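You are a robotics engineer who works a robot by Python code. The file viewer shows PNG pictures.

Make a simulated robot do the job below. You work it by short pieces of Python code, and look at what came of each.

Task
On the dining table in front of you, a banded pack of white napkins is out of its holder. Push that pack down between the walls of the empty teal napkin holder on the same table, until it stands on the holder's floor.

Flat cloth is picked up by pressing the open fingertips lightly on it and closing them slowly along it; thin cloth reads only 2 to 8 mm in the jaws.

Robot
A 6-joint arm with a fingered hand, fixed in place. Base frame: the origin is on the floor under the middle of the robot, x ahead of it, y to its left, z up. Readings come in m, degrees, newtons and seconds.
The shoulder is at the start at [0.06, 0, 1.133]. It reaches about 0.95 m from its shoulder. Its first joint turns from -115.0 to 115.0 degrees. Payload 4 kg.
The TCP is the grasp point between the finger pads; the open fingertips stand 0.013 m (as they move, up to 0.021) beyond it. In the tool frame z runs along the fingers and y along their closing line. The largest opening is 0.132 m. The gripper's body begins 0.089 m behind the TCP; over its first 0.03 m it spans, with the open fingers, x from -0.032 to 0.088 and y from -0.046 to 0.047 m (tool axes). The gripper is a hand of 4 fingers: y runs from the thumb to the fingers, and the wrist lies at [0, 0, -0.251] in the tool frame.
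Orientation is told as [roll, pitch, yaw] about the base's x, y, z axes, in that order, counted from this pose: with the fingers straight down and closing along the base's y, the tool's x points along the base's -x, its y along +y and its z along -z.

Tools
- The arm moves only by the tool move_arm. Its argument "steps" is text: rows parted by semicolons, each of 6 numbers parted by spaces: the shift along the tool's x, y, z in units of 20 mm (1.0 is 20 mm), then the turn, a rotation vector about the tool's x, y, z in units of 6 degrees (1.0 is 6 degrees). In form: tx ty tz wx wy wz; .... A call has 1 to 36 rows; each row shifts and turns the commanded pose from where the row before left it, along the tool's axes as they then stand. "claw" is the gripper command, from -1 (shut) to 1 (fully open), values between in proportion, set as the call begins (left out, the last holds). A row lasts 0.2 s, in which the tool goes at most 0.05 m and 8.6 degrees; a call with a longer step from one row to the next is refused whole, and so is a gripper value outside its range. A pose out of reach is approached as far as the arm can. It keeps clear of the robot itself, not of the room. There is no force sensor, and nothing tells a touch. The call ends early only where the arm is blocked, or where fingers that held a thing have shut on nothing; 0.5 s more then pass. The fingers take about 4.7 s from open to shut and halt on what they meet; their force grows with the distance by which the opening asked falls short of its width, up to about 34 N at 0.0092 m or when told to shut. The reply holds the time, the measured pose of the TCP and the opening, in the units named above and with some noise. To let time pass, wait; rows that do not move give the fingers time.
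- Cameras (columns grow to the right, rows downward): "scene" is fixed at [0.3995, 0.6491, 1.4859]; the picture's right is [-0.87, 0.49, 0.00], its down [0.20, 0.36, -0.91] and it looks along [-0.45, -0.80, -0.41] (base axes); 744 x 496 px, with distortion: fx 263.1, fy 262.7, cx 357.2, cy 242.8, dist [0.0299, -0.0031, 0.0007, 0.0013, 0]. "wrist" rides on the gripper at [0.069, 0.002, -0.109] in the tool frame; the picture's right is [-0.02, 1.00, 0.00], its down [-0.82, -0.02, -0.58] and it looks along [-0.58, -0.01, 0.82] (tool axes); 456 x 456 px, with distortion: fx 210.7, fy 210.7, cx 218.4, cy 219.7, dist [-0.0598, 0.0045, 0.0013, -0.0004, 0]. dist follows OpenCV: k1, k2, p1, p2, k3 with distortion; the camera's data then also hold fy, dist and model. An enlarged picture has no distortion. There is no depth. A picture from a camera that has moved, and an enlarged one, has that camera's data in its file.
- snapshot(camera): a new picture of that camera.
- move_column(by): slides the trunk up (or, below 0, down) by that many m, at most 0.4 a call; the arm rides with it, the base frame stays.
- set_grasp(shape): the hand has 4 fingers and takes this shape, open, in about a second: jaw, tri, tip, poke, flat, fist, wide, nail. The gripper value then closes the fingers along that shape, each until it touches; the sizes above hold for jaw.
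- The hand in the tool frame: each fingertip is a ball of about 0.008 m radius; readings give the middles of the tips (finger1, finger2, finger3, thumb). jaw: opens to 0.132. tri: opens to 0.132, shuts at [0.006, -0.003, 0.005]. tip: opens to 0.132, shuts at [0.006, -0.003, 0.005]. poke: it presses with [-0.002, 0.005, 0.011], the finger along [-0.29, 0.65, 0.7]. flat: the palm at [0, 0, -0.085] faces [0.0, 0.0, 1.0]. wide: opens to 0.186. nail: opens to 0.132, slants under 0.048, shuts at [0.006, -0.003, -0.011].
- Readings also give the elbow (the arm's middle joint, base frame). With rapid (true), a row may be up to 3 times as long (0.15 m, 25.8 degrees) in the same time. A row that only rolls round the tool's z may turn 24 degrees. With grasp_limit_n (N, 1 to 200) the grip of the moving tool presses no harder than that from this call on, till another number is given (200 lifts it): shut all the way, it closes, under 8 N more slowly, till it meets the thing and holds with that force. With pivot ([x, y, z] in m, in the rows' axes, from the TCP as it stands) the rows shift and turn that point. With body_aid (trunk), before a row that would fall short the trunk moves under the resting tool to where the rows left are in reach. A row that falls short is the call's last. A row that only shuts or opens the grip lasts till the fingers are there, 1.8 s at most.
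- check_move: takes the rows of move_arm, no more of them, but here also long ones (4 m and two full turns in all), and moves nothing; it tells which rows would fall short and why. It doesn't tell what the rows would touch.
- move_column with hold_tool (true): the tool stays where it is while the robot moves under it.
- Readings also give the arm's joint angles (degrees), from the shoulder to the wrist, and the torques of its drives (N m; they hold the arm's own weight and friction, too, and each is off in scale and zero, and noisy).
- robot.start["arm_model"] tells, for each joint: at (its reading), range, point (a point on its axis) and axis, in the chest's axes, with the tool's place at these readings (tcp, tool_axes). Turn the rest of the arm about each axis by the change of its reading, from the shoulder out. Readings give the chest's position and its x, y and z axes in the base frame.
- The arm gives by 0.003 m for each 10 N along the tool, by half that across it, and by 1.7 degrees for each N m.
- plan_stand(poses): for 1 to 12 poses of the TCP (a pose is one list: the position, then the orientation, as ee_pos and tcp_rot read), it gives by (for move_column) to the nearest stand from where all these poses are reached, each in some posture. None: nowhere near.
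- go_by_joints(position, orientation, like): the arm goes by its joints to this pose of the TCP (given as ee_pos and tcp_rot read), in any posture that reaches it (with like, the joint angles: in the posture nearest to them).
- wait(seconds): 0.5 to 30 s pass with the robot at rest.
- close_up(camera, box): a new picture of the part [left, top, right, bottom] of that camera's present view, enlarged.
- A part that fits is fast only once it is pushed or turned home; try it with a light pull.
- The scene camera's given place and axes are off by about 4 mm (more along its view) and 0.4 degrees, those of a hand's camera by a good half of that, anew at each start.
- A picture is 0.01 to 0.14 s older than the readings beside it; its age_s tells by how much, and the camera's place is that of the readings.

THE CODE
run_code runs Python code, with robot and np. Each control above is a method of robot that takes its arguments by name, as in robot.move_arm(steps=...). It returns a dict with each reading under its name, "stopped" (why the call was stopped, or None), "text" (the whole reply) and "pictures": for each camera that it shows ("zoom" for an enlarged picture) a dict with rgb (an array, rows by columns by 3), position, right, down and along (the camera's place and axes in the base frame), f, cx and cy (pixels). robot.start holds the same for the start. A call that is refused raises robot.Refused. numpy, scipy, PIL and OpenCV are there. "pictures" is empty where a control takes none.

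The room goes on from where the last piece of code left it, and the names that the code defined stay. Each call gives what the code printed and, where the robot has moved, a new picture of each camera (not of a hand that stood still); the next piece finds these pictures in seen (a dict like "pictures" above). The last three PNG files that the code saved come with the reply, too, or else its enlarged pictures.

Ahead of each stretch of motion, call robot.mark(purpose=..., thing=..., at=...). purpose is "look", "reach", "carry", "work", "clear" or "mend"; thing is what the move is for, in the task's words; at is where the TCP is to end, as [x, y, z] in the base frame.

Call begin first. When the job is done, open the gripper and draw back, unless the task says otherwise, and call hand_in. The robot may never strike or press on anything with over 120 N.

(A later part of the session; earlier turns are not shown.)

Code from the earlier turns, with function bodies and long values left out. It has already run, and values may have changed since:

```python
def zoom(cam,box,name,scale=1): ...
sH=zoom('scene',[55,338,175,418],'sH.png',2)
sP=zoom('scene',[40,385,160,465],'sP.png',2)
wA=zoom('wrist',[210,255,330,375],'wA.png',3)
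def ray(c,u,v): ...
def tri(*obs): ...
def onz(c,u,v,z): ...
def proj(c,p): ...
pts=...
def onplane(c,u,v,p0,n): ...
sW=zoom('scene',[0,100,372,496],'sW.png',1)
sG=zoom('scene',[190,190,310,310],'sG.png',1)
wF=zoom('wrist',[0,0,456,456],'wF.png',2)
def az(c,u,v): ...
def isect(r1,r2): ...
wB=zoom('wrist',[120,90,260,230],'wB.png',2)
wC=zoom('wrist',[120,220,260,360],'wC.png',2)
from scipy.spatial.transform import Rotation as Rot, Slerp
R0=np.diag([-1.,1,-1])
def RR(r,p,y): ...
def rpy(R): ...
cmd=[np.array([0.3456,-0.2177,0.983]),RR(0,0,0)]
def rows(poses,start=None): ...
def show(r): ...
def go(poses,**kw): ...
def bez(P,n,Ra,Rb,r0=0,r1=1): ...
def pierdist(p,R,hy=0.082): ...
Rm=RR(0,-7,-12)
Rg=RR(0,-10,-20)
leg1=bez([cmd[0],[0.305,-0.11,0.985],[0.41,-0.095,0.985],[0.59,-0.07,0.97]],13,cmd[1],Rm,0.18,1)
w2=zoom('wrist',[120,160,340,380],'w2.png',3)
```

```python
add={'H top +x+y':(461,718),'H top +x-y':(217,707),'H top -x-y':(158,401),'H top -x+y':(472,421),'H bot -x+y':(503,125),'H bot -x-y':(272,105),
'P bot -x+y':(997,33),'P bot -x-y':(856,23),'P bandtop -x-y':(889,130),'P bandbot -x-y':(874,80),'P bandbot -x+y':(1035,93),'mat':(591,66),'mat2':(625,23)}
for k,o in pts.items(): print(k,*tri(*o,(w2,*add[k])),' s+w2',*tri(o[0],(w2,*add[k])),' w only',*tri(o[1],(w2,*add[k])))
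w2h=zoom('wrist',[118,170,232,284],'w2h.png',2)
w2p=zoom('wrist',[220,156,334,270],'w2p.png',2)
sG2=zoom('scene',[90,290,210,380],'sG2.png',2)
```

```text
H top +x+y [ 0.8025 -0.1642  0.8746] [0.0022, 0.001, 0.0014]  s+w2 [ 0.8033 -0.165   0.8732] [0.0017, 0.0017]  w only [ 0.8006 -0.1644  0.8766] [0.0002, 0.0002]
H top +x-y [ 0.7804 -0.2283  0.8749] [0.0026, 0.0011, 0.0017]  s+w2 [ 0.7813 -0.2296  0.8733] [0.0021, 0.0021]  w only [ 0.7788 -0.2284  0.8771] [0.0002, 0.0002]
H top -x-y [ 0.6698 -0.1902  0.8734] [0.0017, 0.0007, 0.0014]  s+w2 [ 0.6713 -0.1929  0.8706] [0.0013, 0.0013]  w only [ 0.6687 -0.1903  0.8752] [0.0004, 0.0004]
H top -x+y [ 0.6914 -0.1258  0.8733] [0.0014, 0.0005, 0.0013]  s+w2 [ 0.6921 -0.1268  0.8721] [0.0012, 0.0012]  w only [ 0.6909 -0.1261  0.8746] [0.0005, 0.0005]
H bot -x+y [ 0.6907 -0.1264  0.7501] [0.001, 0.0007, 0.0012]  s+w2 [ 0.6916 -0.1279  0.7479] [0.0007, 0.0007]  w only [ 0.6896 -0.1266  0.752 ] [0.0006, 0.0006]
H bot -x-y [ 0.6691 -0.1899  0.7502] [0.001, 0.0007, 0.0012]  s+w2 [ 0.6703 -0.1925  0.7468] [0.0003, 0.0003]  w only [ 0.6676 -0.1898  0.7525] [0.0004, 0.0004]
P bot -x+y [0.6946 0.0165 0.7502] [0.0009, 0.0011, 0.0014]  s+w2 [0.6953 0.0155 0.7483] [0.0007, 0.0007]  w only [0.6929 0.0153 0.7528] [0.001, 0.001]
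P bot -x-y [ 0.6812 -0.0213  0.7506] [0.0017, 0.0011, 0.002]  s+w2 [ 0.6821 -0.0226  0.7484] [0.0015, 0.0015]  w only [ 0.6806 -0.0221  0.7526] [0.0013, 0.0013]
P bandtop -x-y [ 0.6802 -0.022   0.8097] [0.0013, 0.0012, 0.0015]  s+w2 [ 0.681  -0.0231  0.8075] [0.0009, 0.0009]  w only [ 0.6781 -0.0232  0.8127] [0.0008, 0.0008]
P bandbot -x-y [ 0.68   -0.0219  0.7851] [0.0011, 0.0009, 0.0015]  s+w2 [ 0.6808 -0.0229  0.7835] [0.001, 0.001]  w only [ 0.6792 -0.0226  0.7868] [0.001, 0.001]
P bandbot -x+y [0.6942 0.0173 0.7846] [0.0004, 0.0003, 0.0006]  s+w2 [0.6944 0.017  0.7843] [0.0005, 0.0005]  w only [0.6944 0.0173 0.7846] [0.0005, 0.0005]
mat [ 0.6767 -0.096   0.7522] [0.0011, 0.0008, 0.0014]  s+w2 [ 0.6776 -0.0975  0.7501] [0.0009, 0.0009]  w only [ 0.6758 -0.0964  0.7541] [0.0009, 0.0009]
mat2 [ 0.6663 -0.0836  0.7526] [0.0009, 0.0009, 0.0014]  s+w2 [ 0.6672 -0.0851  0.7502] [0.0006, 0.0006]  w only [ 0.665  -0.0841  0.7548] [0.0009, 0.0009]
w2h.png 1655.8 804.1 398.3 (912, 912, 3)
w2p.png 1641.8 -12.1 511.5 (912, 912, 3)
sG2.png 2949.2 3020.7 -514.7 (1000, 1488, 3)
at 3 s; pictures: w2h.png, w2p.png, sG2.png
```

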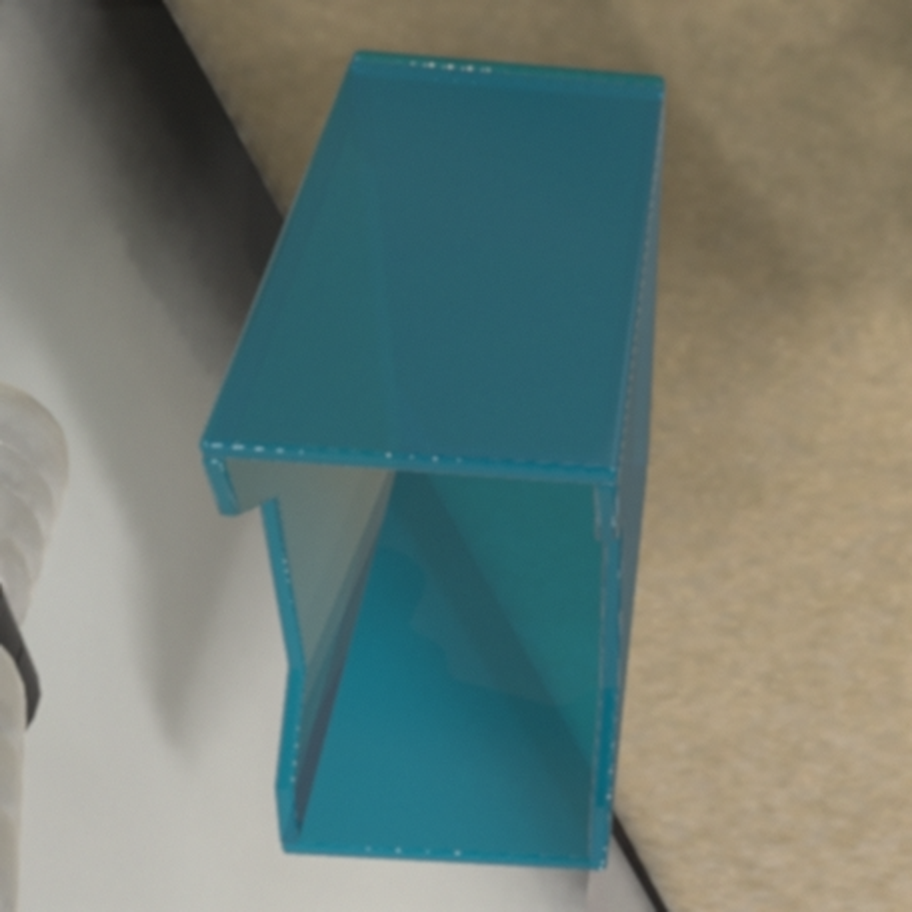

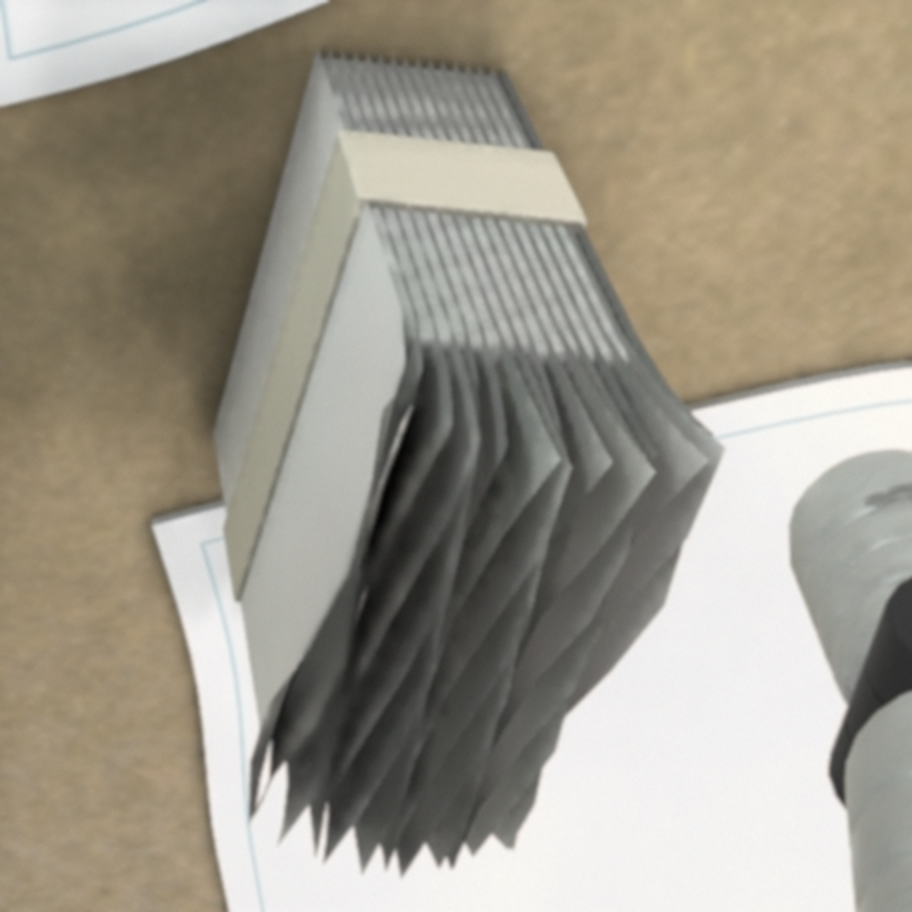

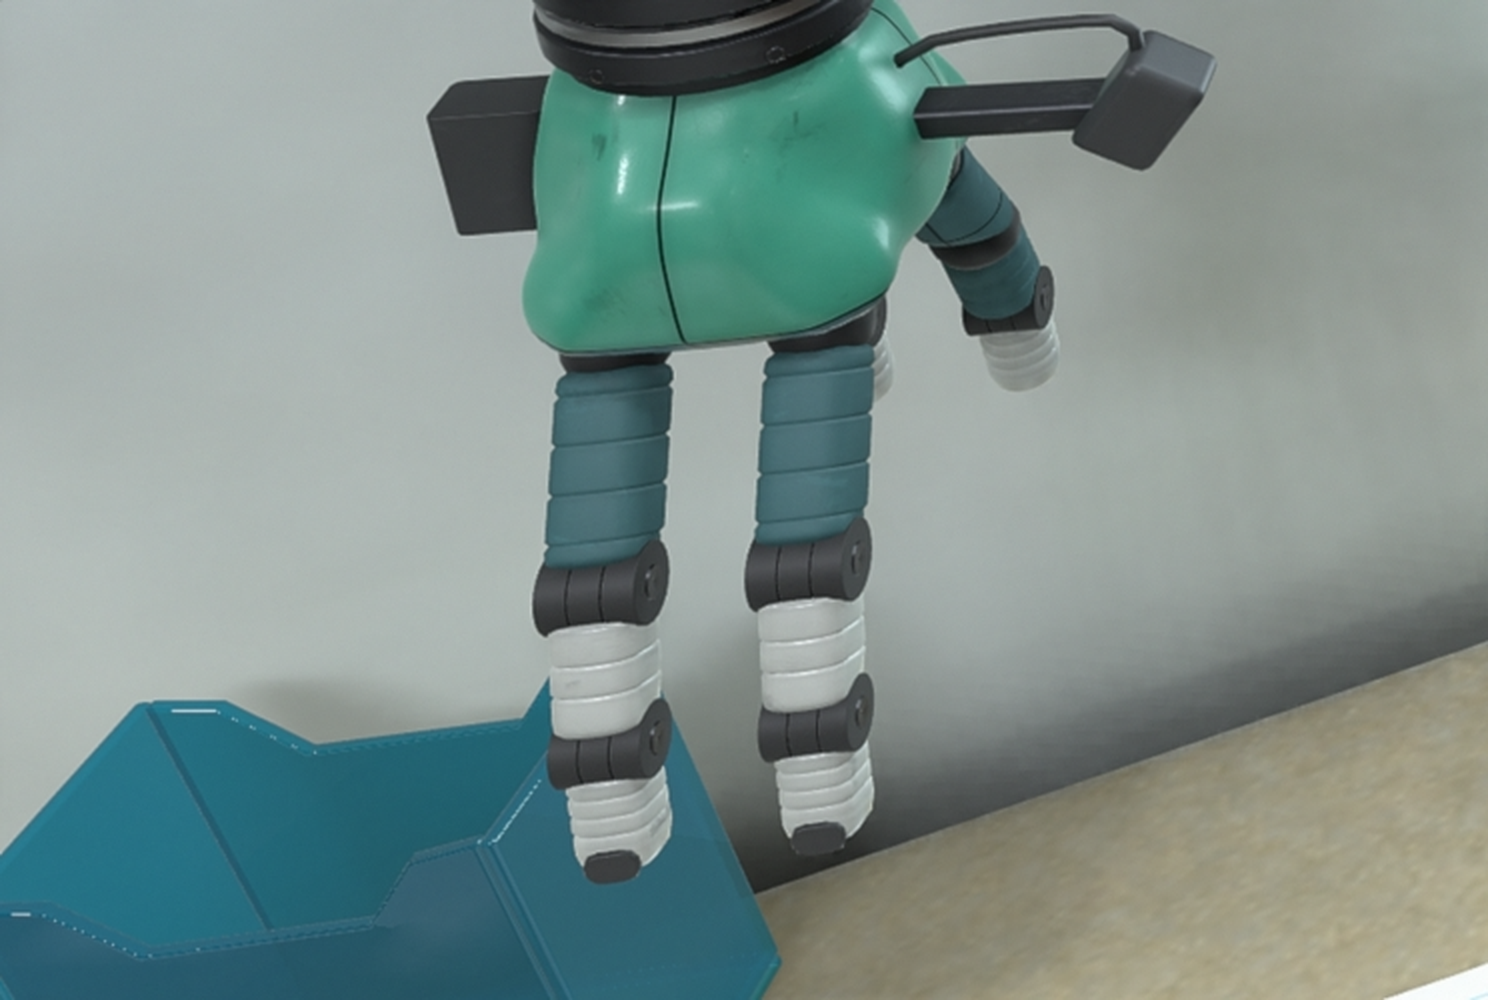

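```python
Pc=np.array([0.7361,-0.0202,0.7505]);Hc=np.array([0.7360,-0.1771,0.7505])
Rg=RR(0,-8,-20.2);Rh=RR(0,-8,-19)
G=Pc+[0,0,0.111]-0.0117*Rg[:,2];print(G)
leg2=bez([cmd[0],[0.66,-0.04,0.962],[0.728,-0.015,0.962],[G[0],G[1],0.94],G],12,cmd[1],Rg,0,0.65)
pa=np.array([np.cos(np.radians(-20.2)),np.sin(np.radians(-20.2)),0]);pb=np.array([-pa[1],pa[0],0])
for p,R in leg2: print(p,round((p-Pc)@pa,4),round((p-Pc)@pb,4))
ck=robot.check_move(steps=rows(leg2+[([G[0],G[1],1.0],Rg),([0.735,-0.177,1.02],Rh),([0.735,-0.177,0.872],Rh)]))['text'];print(ck)
if 'every row is in reach' in ck:
    robot.mark(purpose='reach',thing='banded pack of white napkins',at=G.round(4).tolist())
    r=go(leg2,claw=2*0.076/0.132-1)
    w3=zoom('wrist',[110,50,330,270],'w3.png',2)
    s3=zoom('scene',[30,360,170,460],'s3.png',2)
```

```text
[ 0.7346 -0.0196  0.8731]
[ 0.5982 -0.0665  0.9691] -0.1134 -0.091
[ 0.611  -0.0612  0.9678] -0.1033 -0.0816
[ 0.6273 -0.0545  0.9662] -0.0903 -0.0697
[ 0.6464 -0.0469  0.9643] -0.075 -0.056
[ 0.6673 -0.0389  0.9616] -0.0581 -0.0413
[ 0.6891 -0.0312  0.957 ] -0.0404 -0.0265
[ 0.7099 -0.0245  0.9485] -0.0231 -0.0131
[ 0.7253 -0.0205  0.9329] -0.01 -0.004
[ 0.732  -0.0195  0.9135] -0.004 -0.0007
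[ 0.7341 -0.0195  0.8959] -0.0022 -0.0001
[ 0.7345 -0.0196  0.8821] -0.0017 0.0
[ 0.7346 -0.0196  0.8731] -0.0016 0.0
every row is in reach
fingertips at the last pose, as now bent (base frame): [[0.743, -0.102, 0.864], [0.777, -0.113, 0.869], [0.729, -0.253, 0.869], [0.695, -0.242, 0.864]]
stopped None
clock 5.9
ee_pos [0.7358, -0.0196, 0.8729]
tcp_rot [-0.1, -8.1, -20.1]
opening 0.075
fingertips [[0.0183, 0.0461, 0.0048], [-0.0174, 0.0463, 0.005], [-0.0177, -0.0464, 0.0052], [0.0179, -0.0457, 0.0048]]
joint angles [0.7, 66.2, 0.0, 57.5, -3.5, 48.8, -68.5]
joint torques [1.07, -21.36, -0.18, -4.7, 0.01, -0.41, -0.09]
chest position [0.0001, 0.0003, 1.1324]
cmd [ 0.7346 -0.0196  0.8731] [ -0.   -8.  -20.2]
w3.png 821.2 448.7 709.1 (912, 912, 3)
s3.png 2675.2 3276.5 -1146.5 (1000, 1488, 3)
at 6 s; pictures: scene, wrist, w3.png, s3.png
```

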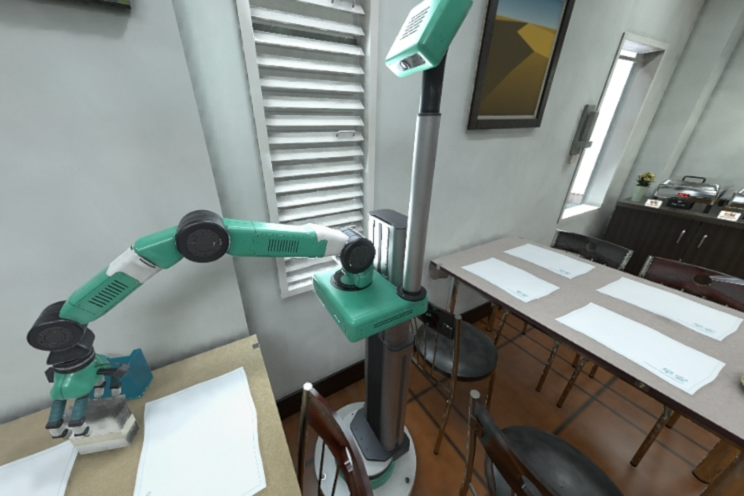

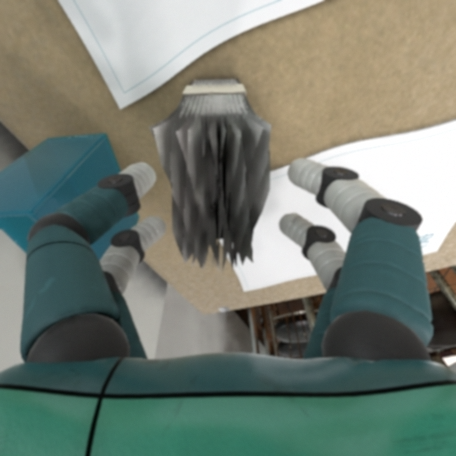

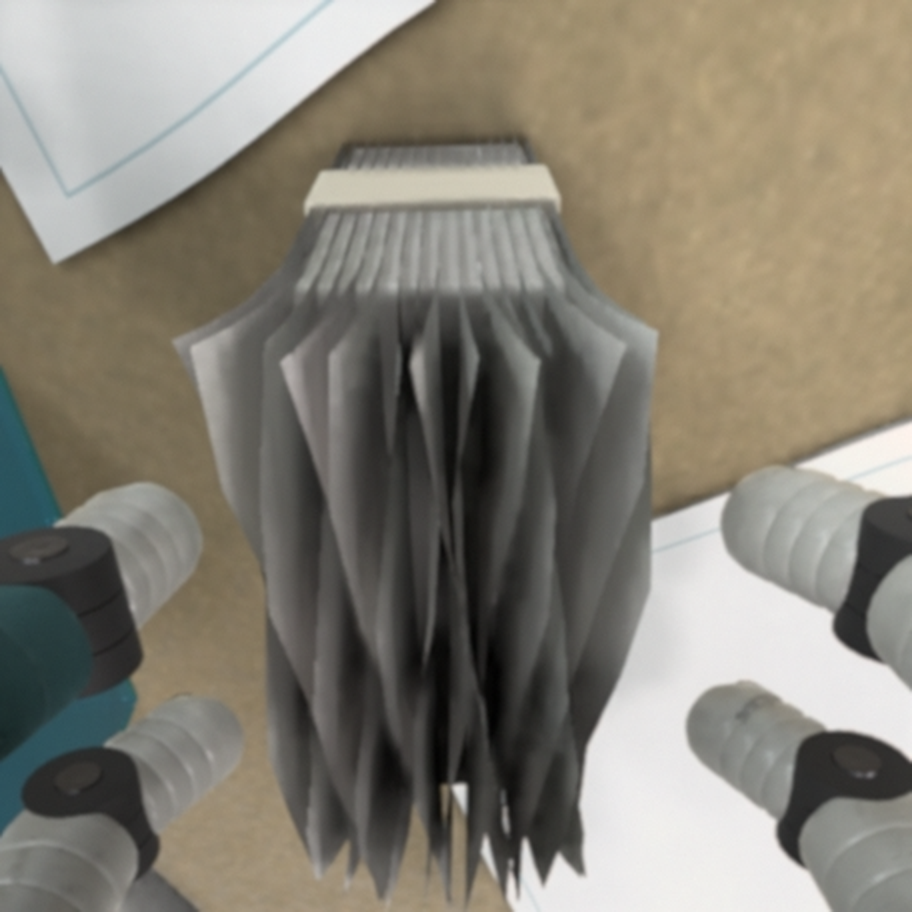

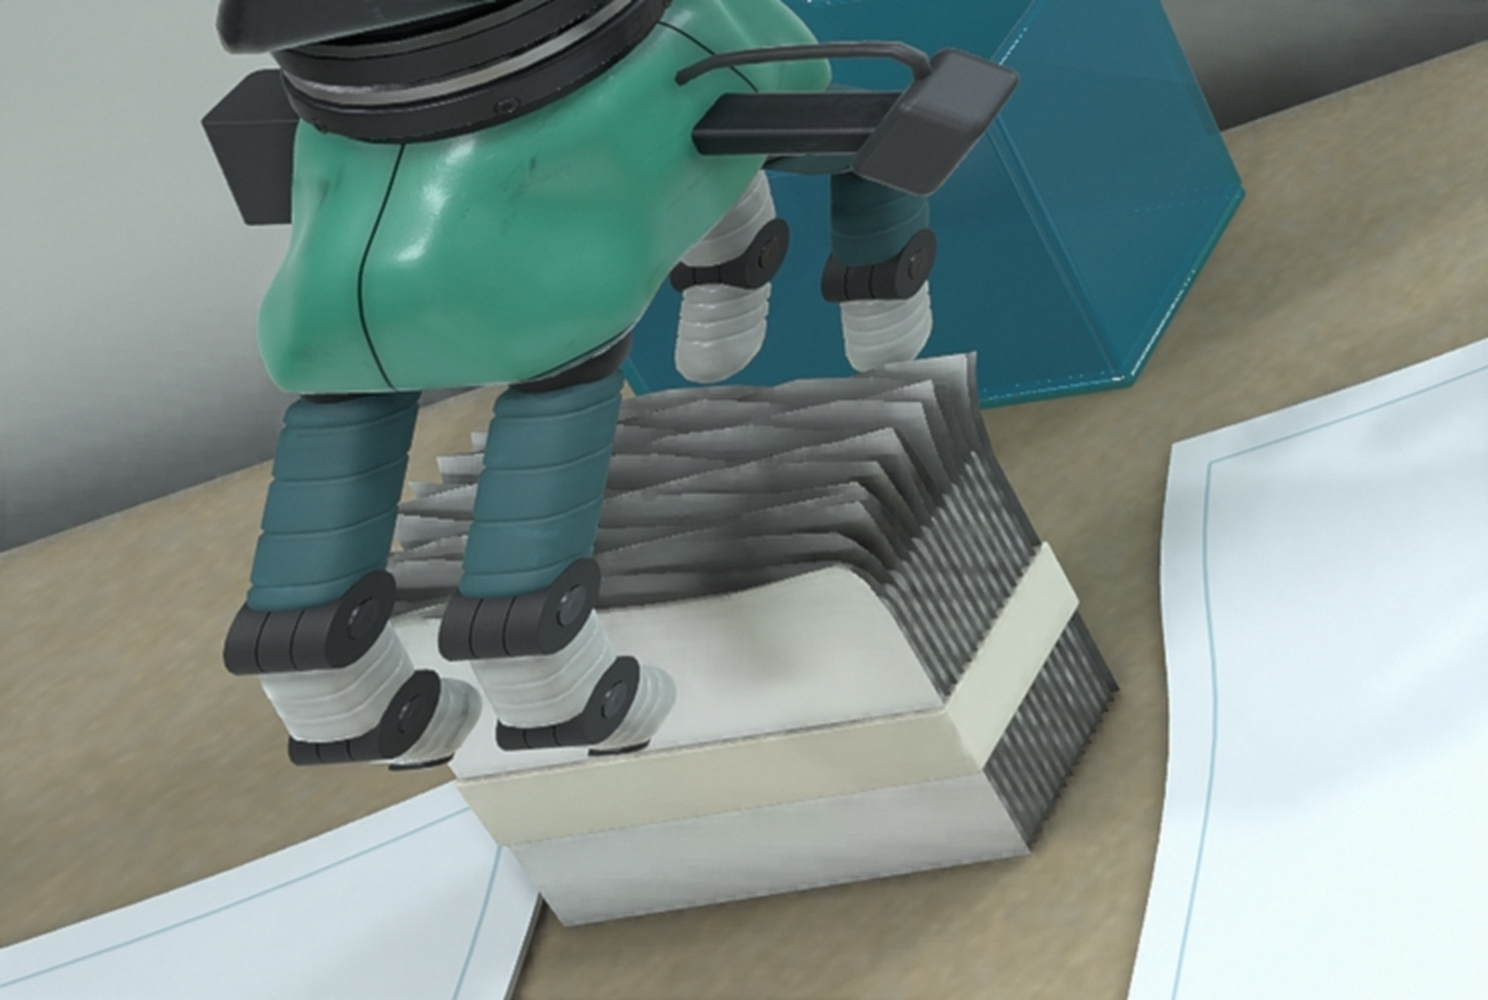

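```python
def meas(r): return np.array(r['ee_pos']),RR(*r['tcp_rot'])
p,R=meas(r)
for t in r['fingertips']:
    q=p+R@t;print(t,q,proj(w3,q),proj(s3,q))
for n,u,v,z in [('bot -y',346,141,.7505),('bot +y',526,138,.7505),('bb -y',320,171,.785),('bb +y',546,164,.785),('bt -y',304,210,.81),('bt +y',561,206,.81),('mat',57,264,.7522)]:
    q=onz(w3,u,v,z);print(n,q,round((q-Pc)@pa,4),round((q-Pc)@pb,4))
a3={'P bot -x+y':(526,138),'P bot -x-y':(346,141),'P bandtop -x-y':(304,210),'P bandbot -x-y':(320,171),'P bandbot -x+y':(546,164),'mat':(57,264),'mat2':(71,195)}
for k in a3: print(k,*tri(pts[k][1],(w2,*add[k]),(w3,*a3[k])),*tri(pts[k][0],(w3,*a3[k])))
```

```text
[0.0183, 0.0461, 0.0048] [0.7353 0.0297 0.8655] [763.3593 546.279 ] [609.6103 693.055 ]
[-0.0174, 0.0463, 0.005] [0.7686 0.0177 0.8703] [723.8005 737.8504] [418.4935 706.7786]
[-0.0177, -0.0464, 0.0052] [ 0.737  -0.0695  0.8703] [191.1683 750.0428] [712.2059 328.1644]
[0.0179, -0.0457, 0.0048] [ 0.7041 -0.0567  0.8657] [146.192  563.8253] [873.8617 322.8435]
bot -y [ 0.6798 -0.0224  0.7505] -0.0521 -0.0216
bot +y [0.694  0.015  0.7505] -0.0517 0.0185
bb -y [ 0.6787 -0.0241  0.785 ] -0.0526 -0.0235
bb +y [0.6935 0.0165 0.785 ] -0.0527 0.0197
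bt -y [ 0.6797 -0.0247  0.81  ] -0.0513 -0.0237
bt +y [0.6953 0.0162 0.81  ] -0.0509 0.0201
mat [ 0.6762 -0.0979  0.7522] -0.0294 -0.0936
P bot -x+y [0.6933 0.0153 0.7524] [0.0012, 0.0008, 0.0005] [0.6947 0.0151 0.7474] [0.0002, 0.0002]
P bot -x-y [ 0.6798 -0.0222  0.7534] [0.0012, 0.0015, 0.0004] [ 0.6805 -0.0228  0.7473] [0.0004, 0.0004]
P bandtop -x-y [ 0.6788 -0.0234  0.8124] [0.0013, 0.0004, 0.001] [ 0.681  -0.0258  0.8043] [0.0004, 0.0004]
P bandbot -x-y [ 0.6783 -0.0231  0.7879] [0.0012, 0.0009, 0.0004] [ 0.6798 -0.0245  0.7814] [0.0008, 0.0008]
P bandbot -x+y [0.6934 0.0167 0.7856] [0.0006, 0.0006, 0.0003] [0.694  0.0166 0.7835] [0.0002, 0.0002]
mat [ 0.6758 -0.0965  0.7543] [0.0011, 0.0007, 0.0004] [ 0.6771 -0.0999  0.7475] [0.0006, 0.0006]
mat2 [ 0.6654 -0.0841  0.7545] [0.001, 0.0008, 0.0003] [ 0.6664 -0.0862  0.7493] [0.0007, 0.0007]
at 6 s; pictures: none, as the robot has not moved
```

```python
f1=zoom('wrist',[95,145,205,255],'f1.png',2)
f2=zoom('wrist',[240,145,350,255],'f2.png',2)
f3=zoom('scene',[35,375,155,455],'f3.png',2)
r3=r
```

```text
f1.png 1690.4 1019.7 621.3 (912, 912, 3)
f2.png 1677.2 -171.7 620.7 (912, 912, 3)
f3.png 3338.6 3964.9 -1614.5 (1000, 1488, 3)
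at 6 s; pictures: f1.png, f2.png, f3.png
```

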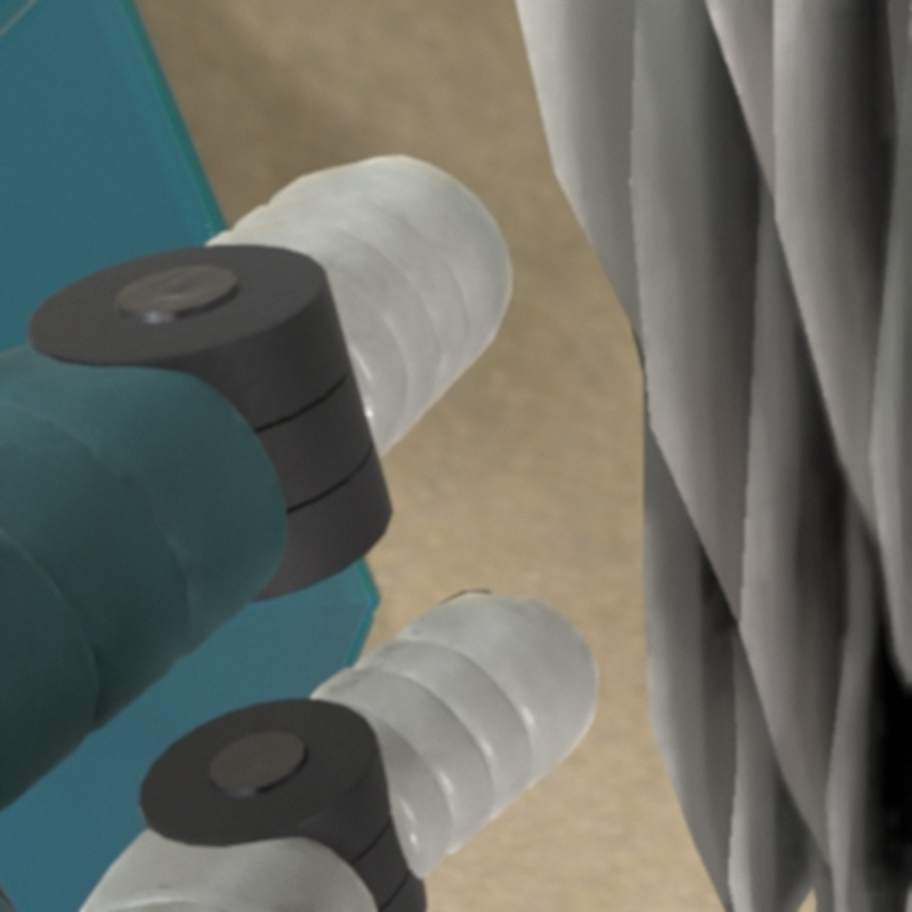

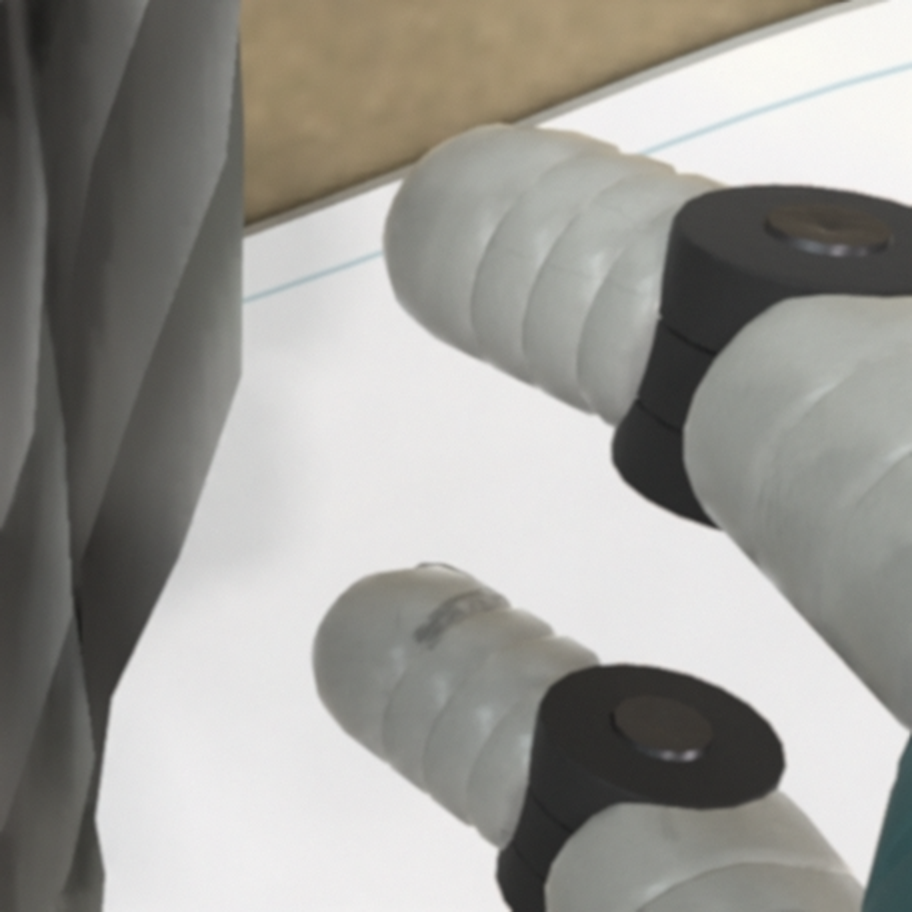

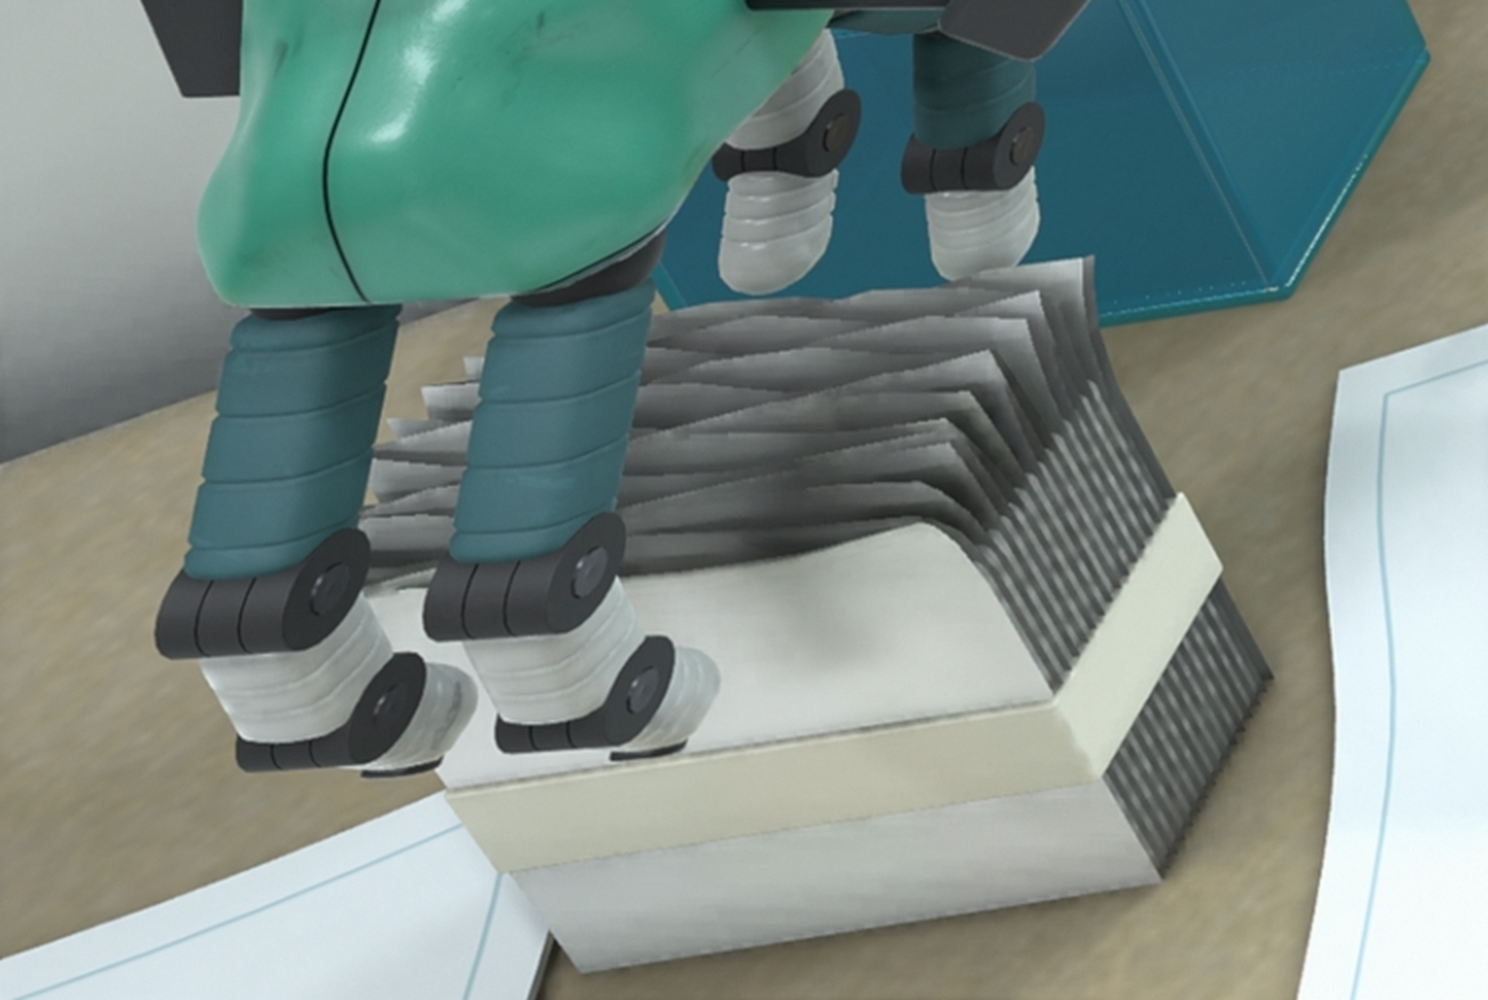

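```python
from scipy.optimize import least_squares
def fixcam(c,d):
    A=np.array([c['right'],c['down'],c['along']]).T
    B=A@Rot.from_rotvec(d[3:6]).as_matrix()
    e={k:c[k] for k in('f','cx','cy')};e.update(position=np.array(c['position'])+A@d[:3],right=B[:,0],down=B[:,1],along=B[:,2]);return e
def boxpt(c,yaw,L,W,sx,sy,z):
    a=np.array([np.cos(yaw),np.sin(yaw),0]);b=np.array([-a[1],a[0],0]);return np.array([c[0],c[1],z])+a*sx*L/2+b*sy*W/2
OBS=[]
for k,o in pts.items():
    OBS+=[(k,'s',*o[0]),(k,0,*o[1]),(k,1,w2,*add[k])]
    if k in a3: OBS.append((k,2,w3,*a3[k]))
OBS+=[('P bot +x+y','s',sP,520,851),('P bot +x-y',0,wA,791,457),('P bandtop +x+y','s',sP,384,670),('P bandtop -x+y','s',sP,995,580),('P bandtop +x-y',0,wA,851,686),('P bandbot +x-y',0,wA,820,588),('P bandtop -x+y',2,w3,561,206),('P bandtop +x-y',1,w2p,238,601),('P bandtop -x+y',1,w2p,587,223)]
for i,(c,u,v),(us,vs) in [(0,(f2,500,238),(672,692)),(1,(f2,402,658),(428,709)),(2,(f1,510,680),(762,250)),(3,(f1,397,266),(972,241))]:
    OBS+=[('T%d'%i,2,c,u,v),('T%d'%i,'s',f3,us,vs)]
p3,R3=meas(r3)
def unpack(x): return dict(s=x[:6],w=x[6:12],n=x[12:30].reshape(3,6),zt=x[30],H=x[31:37],P=x[37:44],m=x[44:50],dt=x[50:53])
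def point(k,U):
    if k[0]=='T': return p3+R3@r3['fingertips'][int(k[1])]+U['dt']
    if k=='mat': return U['m'][:3]
    if k=='mat2': return U['m'][3:]
    o,l,s=k.split();sx=1 if s[0]=='+' else -1;sy=1 if s[2]=='+' else -1
    B=U[o]
    if o=='H': return boxpt(B[:2],B[2],B[3],B[4],sx,sy,U['zt']+(B[5] if l=='top' else 0))
    e=0 if l=='bot' else 0.0016
    return boxpt(B[:2],B[2],B[3]+e,B[4]+e,sx,sy,U['zt']+{'bot':0,'bandbot':B[5],'bandtop':B[6]}[l])
def res(x):
    U=unpack(x);out=[]
    for k,w,c,u,v in OBS:
        e=fixcam(c,U['s'] if w=='s' else U['w']+U['n'][w]);q=point(k,U)
        dist=(q-e['position'])@e['along'];sig=0.0006 if k[0]=='T' else 0.0004
        out+=list((proj(e,q)-[u,v])/c['f']*dist/sig)
    out+=list(U['s']/([.004,.004,.006]+[.007]*3))+list(U['w']/([.0023]*3+[.004]*3))+list((U['n']/([.0004]*3+[.0015]*3)).ravel())+list(U['dt']/.0004)
    return np.array(out)
x0=np.r_[np.zeros(30),.75,.736,-.177,np.radians(-19),.117,.067,.123,.736,-.02,np.radians(-20),.103,.04,.035,.06,.676,-.096,.752,.666,-.083,.752,0,0,0]
sol=least_squares(res,x0,x_scale=0.001);U=unpack(sol.x)
sd=unpack(np.sqrt(np.diag(np.linalg.inv(sol.jac.T@sol.jac))))
print(np.sqrt(np.mean(sol.fun**2)))
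for k in U: print(k,U[k],'+-',sd[k])
print(np.degrees(U['H'][2]),np.degrees(U['P'][2]))
```

```text
1.1553674078112495
s [-0.0025 -0.0041 -0.0096 -0.002   0.0093  0.0055] +- [0.0019 0.0021 0.0018 0.0016 0.0021 0.0019]
w [-0.0007  0.0016  0.0013  0.0006 -0.0028  0.0066] +- [0.0007 0.0006 0.0007 0.0016 0.0017 0.0016]
n [[ 0.0001 -0.0002 -0.      0.0012  0.0001  0.0002]
 [-0.0003 -0.0002 -0.0002  0.001  -0.0003  0.0007]
 [ 0.0002  0.0005  0.0003 -0.0021 -0.0002  0.0001]] +- [[0.0004 0.0004 0.0004 0.0012 0.0012 0.0012]
 [0.0003 0.0003 0.0003 0.0011 0.0012 0.0012]
 [0.0004 0.0004 0.0004 0.0013 0.0014 0.0013]]
zt 0.7506607447078614 +- 0.0007576384664137131
H [ 0.7362 -0.1807 -0.34    0.1186  0.0676  0.1241] +- [0.0006 0.0006 0.0024 0.0003 0.0002 0.0003]
P [ 0.7381 -0.0234 -0.358   0.1029  0.0407  0.0345  0.0597] +- [0.0005 0.0005 0.0025 0.0003 0.0002 0.0003 0.0003]
m [ 0.6778 -0.0989  0.7528  0.6675 -0.0863  0.753 ] +- [0.0006 0.0006 0.0008 0.0005 0.0006 0.0008]
dt [-0.0001  0.0001 -0.0001] +- [0.0004 0.0004 0.0004]
-19.481790112848557 -20.509792804573028
at 6 s; pictures: none, as the robot has not moved
```

```python
sHc=fixcam(sH,U['s']);yH=U['H'][2];ha=np.array([np.cos(yH),np.sin(yH),0]);hb=np.array([-ha[1],ha[0],0]);Hc=np.r_[U['H'][:2],U['zt']]
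for u,v in [(872,370),(782,388),(742,459),(482,497),(375,448),(260,450),(1030,730),(900,755),(900,766)]:
    q=onplane(sHc,u,v,Hc+hb*0.0338,hb);print((u,v),round((q-Hc)@ha,4),round(q[2],4))
Rg=RR(0,-8,-20.5)
G=np.array([0.7378,-0.0230,0.7507+0.113])-0.005*Rg[:,2]-[0.0006,0,0]
robot.mark(purpose='reach',thing='banded pack of white napkins',at=G.round(4).tolist())
r=go([((cmd[0]+G)/2,Rg),(G,Rg)]+[(G,Rg)]*6,claw=2*0.026/0.132-1,grasp_limit_n=12)
w4=zoom('wrist',[110,50,330,270],'w4.png',2)
s4=zoom('scene',[35,375,155,455],'s4.png',2)
```

```text
(872, 370) -0.059 0.8743
(782, 388) -0.0406 0.8726
(742, 459) -0.0264 0.8534
(482, 497) 0.025 0.8527
(375, 448) 0.039 0.8712
(260, 450) 0.0595 0.875
(1030, 730) -0.0551 0.7559
(900, 755) -0.027 0.7542
(900, 766) -0.0258 0.7506
stopped None
clock 7.6
ee_pos [0.7362, -0.0222, 0.8672]
tcp_rot [0.0, -8.0, -20.6]
opening 0.0393
fingertips [[0.0185, 0.0269, 0.0055], [-0.0181, 0.0267, 0.0051], [-0.0184, -0.0269, 0.0057], [0.0183, -0.0262, 0.0046]]
joint angles [1.0, 66.8, 0.0, 56.8, -3.6, 48.9, -68.2]
joint torques [0.59, -22.41, -0.29, -4.94, -0.02, -0.31, -0.09]
chest position [0.0, 0.0003, 1.1324]
cmd [ 0.7365 -0.0228  0.8687] [ -0.   -8.  -20.5]
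w4.png 821.2 448.7 709.1 (912, 912, 3)
s4.png 3338.6 3964.9 -1614.5 (1000, 1488, 3)
at 8 s; pictures: scene, wrist, w4.png, s4.png
```

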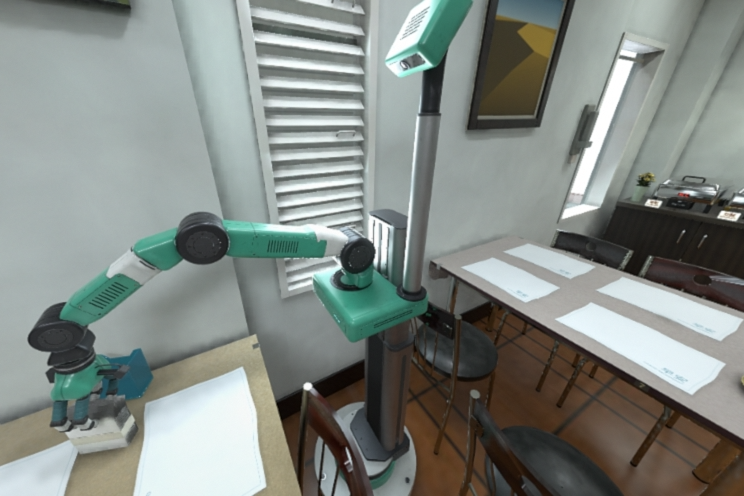

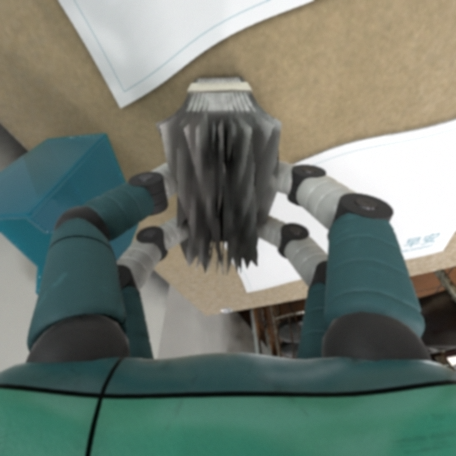

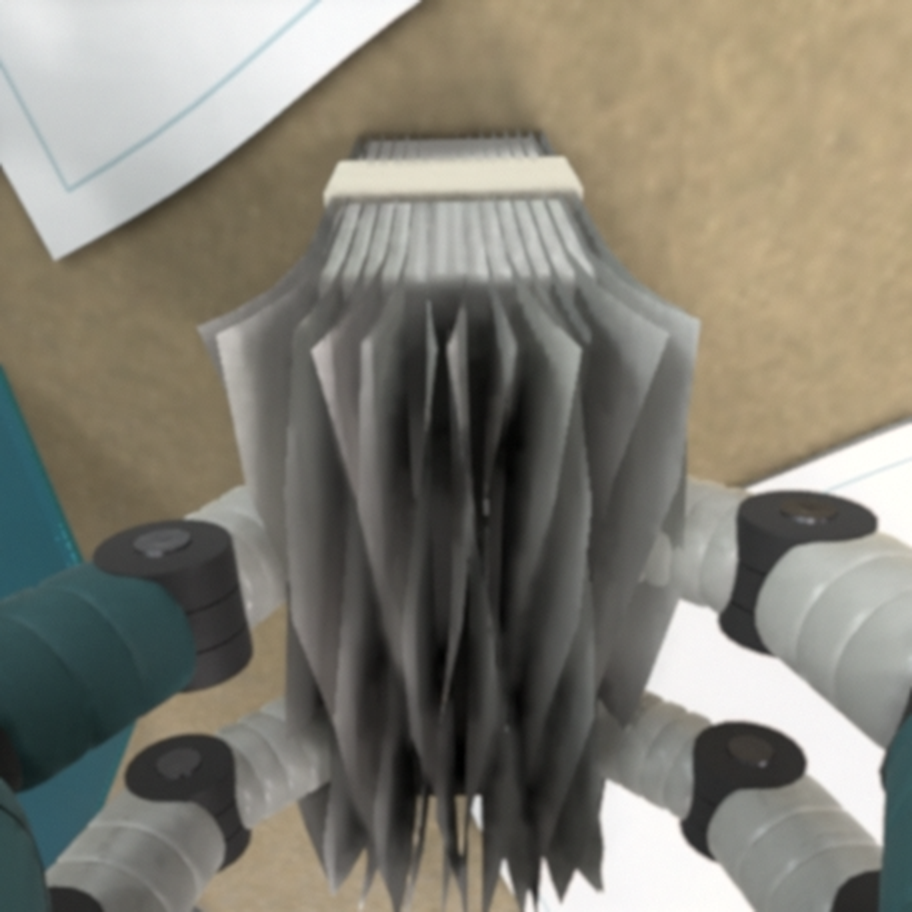

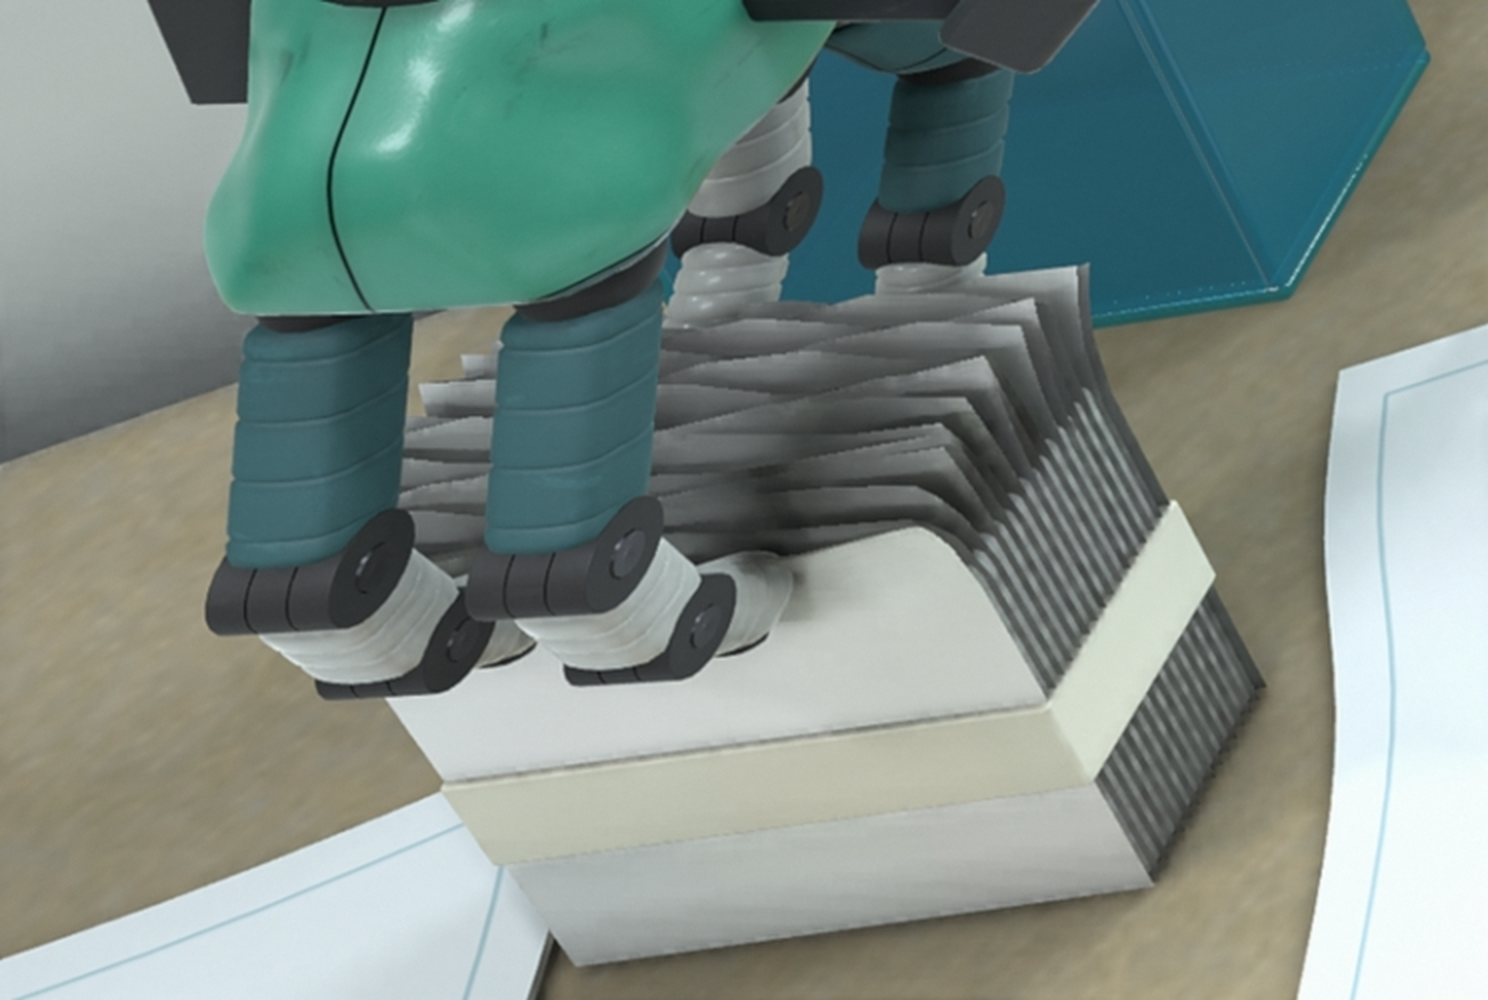

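```python
r4=r;p4,R4=meas(r4)
W0=lambda c:fixcam(c,U['w']+U['n'][0]);W1=lambda c:fixcam(c,U['w']+U['n'][1]);W=lambda c:fixcam(c,U['w']);S=lambda c:fixcam(c,U['s'])
print('near edge',isect(az(W0(wC),347,0),az(S(sG),345,499)),isect(az(W0(wC),124,720),az(S(sG),234,0)),onz(W0(wB),589,83,0))
print('far edge',isect(az(W0(wC),606,800),az(W1(w2),420,950)),isect(az(W0(wC),606,800),az(S(sW),0,368)),isect(az(W1(w2),420,950),az(S(sW),0,368)))
k1=zoom('wrist',[290,140,420,270],'k1.png',2)
k2=zoom('wrist',[40,170,190,320],'k2.png',2)
q,e=tri((W(w4),805,513),(S(s4),707,625));print(R4.T@(q-p4),e)
```

```text
near edge [ 0.3759 -0.2593] [ 0.3762 -0.2592] [ 0.3738 -0.2577  0.    ]
far edge [ 1.0136 -0.2597] [ 1.0239 -0.2603] [ 1.0273 -0.2654]
k1.png 1331.6 -455.7 559.7 (912, 912, 3)
k2.png 1197.4 1073.9 304.3 (912, 912, 3)
[ 0.0259  0.0426 -0.0113] [0.0006, 0.0006]
at 8 s; pictures: k1.png, k2.png
```

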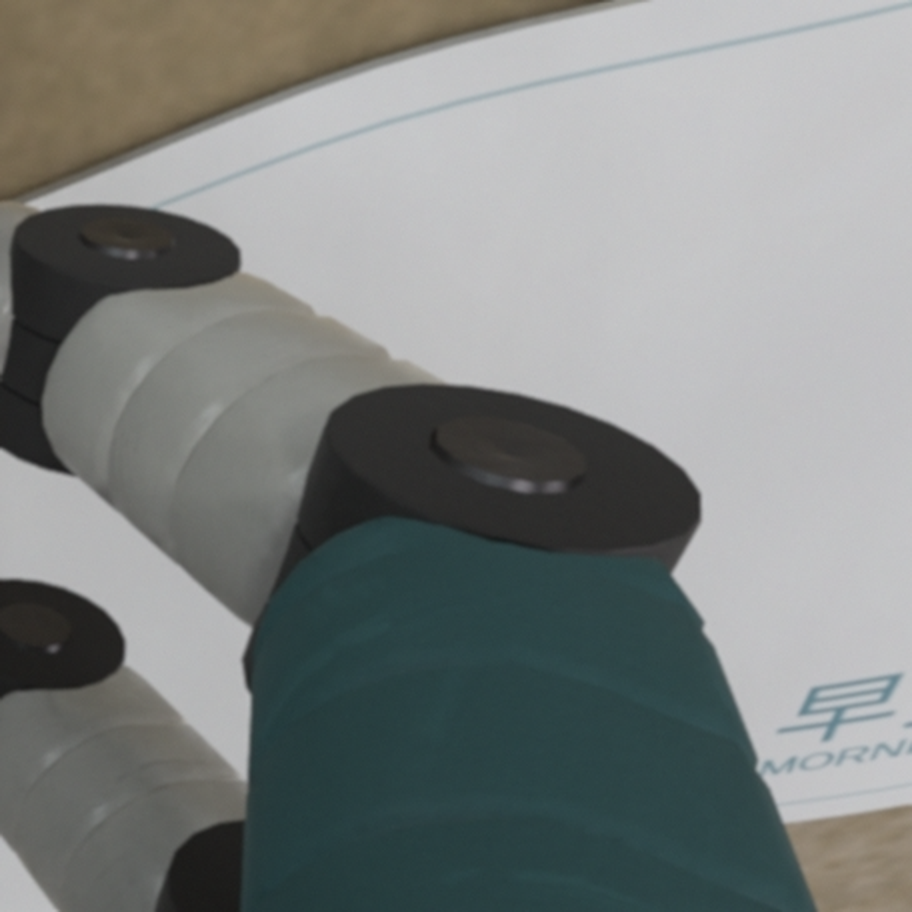

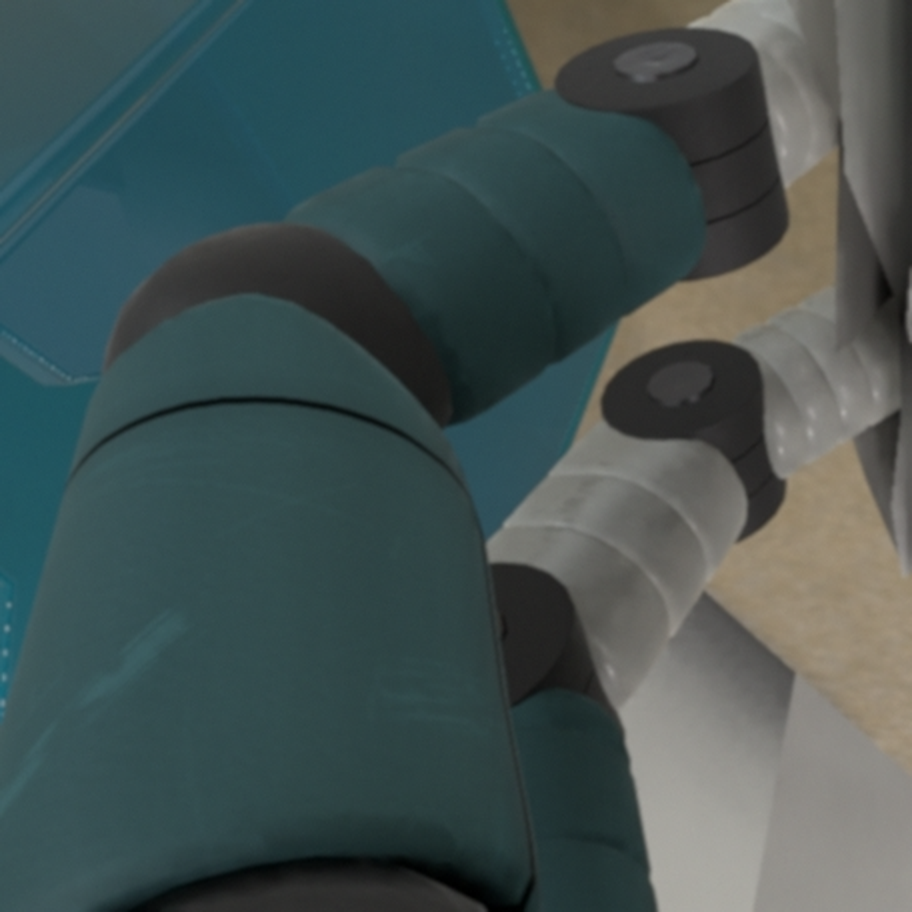

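```python
q,e=tri((W(k1),508,450),(S(s4),627,552));print('mid joint',R4.T@(q-p4),e)
q=onplane(W(k1),700,505,q-R4[:,0]*0.0007,R4[:,0]);print('outer',R4.T@(q-p4))
q=onplane(S(f3),589,572,p3+R3[:,0]*0.027,R3[:,0]);print('mid joint at .075',R3.T@(q-p3))
q=onplane(S(s4),627,552,p4+R4[:,0]*0.027,R4[:,0]);print('mid joint at .039',R4.T@(q-p4))
PL,PW,Pb0,Pb1=U['P'][3:]
def packpt(k,c,Rp):
    l,s=k.split();sx=1 if s[0]=='+' else -1;sy=1 if s[2]=='+' else -1;e=0 if l=='bot' else .0016
    return c+Rp@[sx*(PL+e)/2,sy*(PW+e)/2,{'bot':0,'bb':Pb0,'bt':Pb1}[l]]
def fitpack(obs,c0,y0=-20):
    def f(x):
        Rp=Rot.from_euler('xyz',x[3:],degrees=True).as_matrix();o=[]
        for k,c,u,v in obs:
            q=packpt(k,x[:3],Rp);o+=list((proj(c,q)-[u,v])/c['f']*((q-c['position'])@c['along'])*1000)
        return o
    s=least_squares(f,np.r_[c0,0,0,y0]);print('pack',s.x,'rms mm',np.sqrt(np.mean(s.fun**2)));return s.x
a,b=W(w4),S(s4)
x4=fitpack([('bot -x-y',a,360,135),('bot -x+y',a,543,130),('bb -x-y',a,337,161),('bb -x+y',a,566,156),('bt -x-y',a,324,199),('bt -x+y',a,584,194),
('bot +x+y',b,577,966),('bot -x+y',b,1153,884),('bot -x-y',b,1267,686),('bt +x+y',b,441,786),('bt -x+y',b,1049,706),('bt -x-y',b,1174,500),('bb -x-y',b,1215,575),('bb -x+y',b,1092,781)],Pc)
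off=R4.T@(x4[:3]-p4);print(off)
```

```text
mid joint [ 0.0267  0.0521 -0.0452] [0.0007, 0.0007]
outer [ 0.026   0.0604 -0.049 ]
mid joint at .075 [ 0.027   0.0591 -0.0481]
mid joint at .039 [ 0.027   0.053  -0.0469]
pack [  0.7381  -0.0225   0.7518   0.2055  -0.3472 -21.169 ] rms mm 1.1359309432147509
[0.0142 0.0004 0.1145]
at 8 s; pictures: none, as the robot has not moved
```

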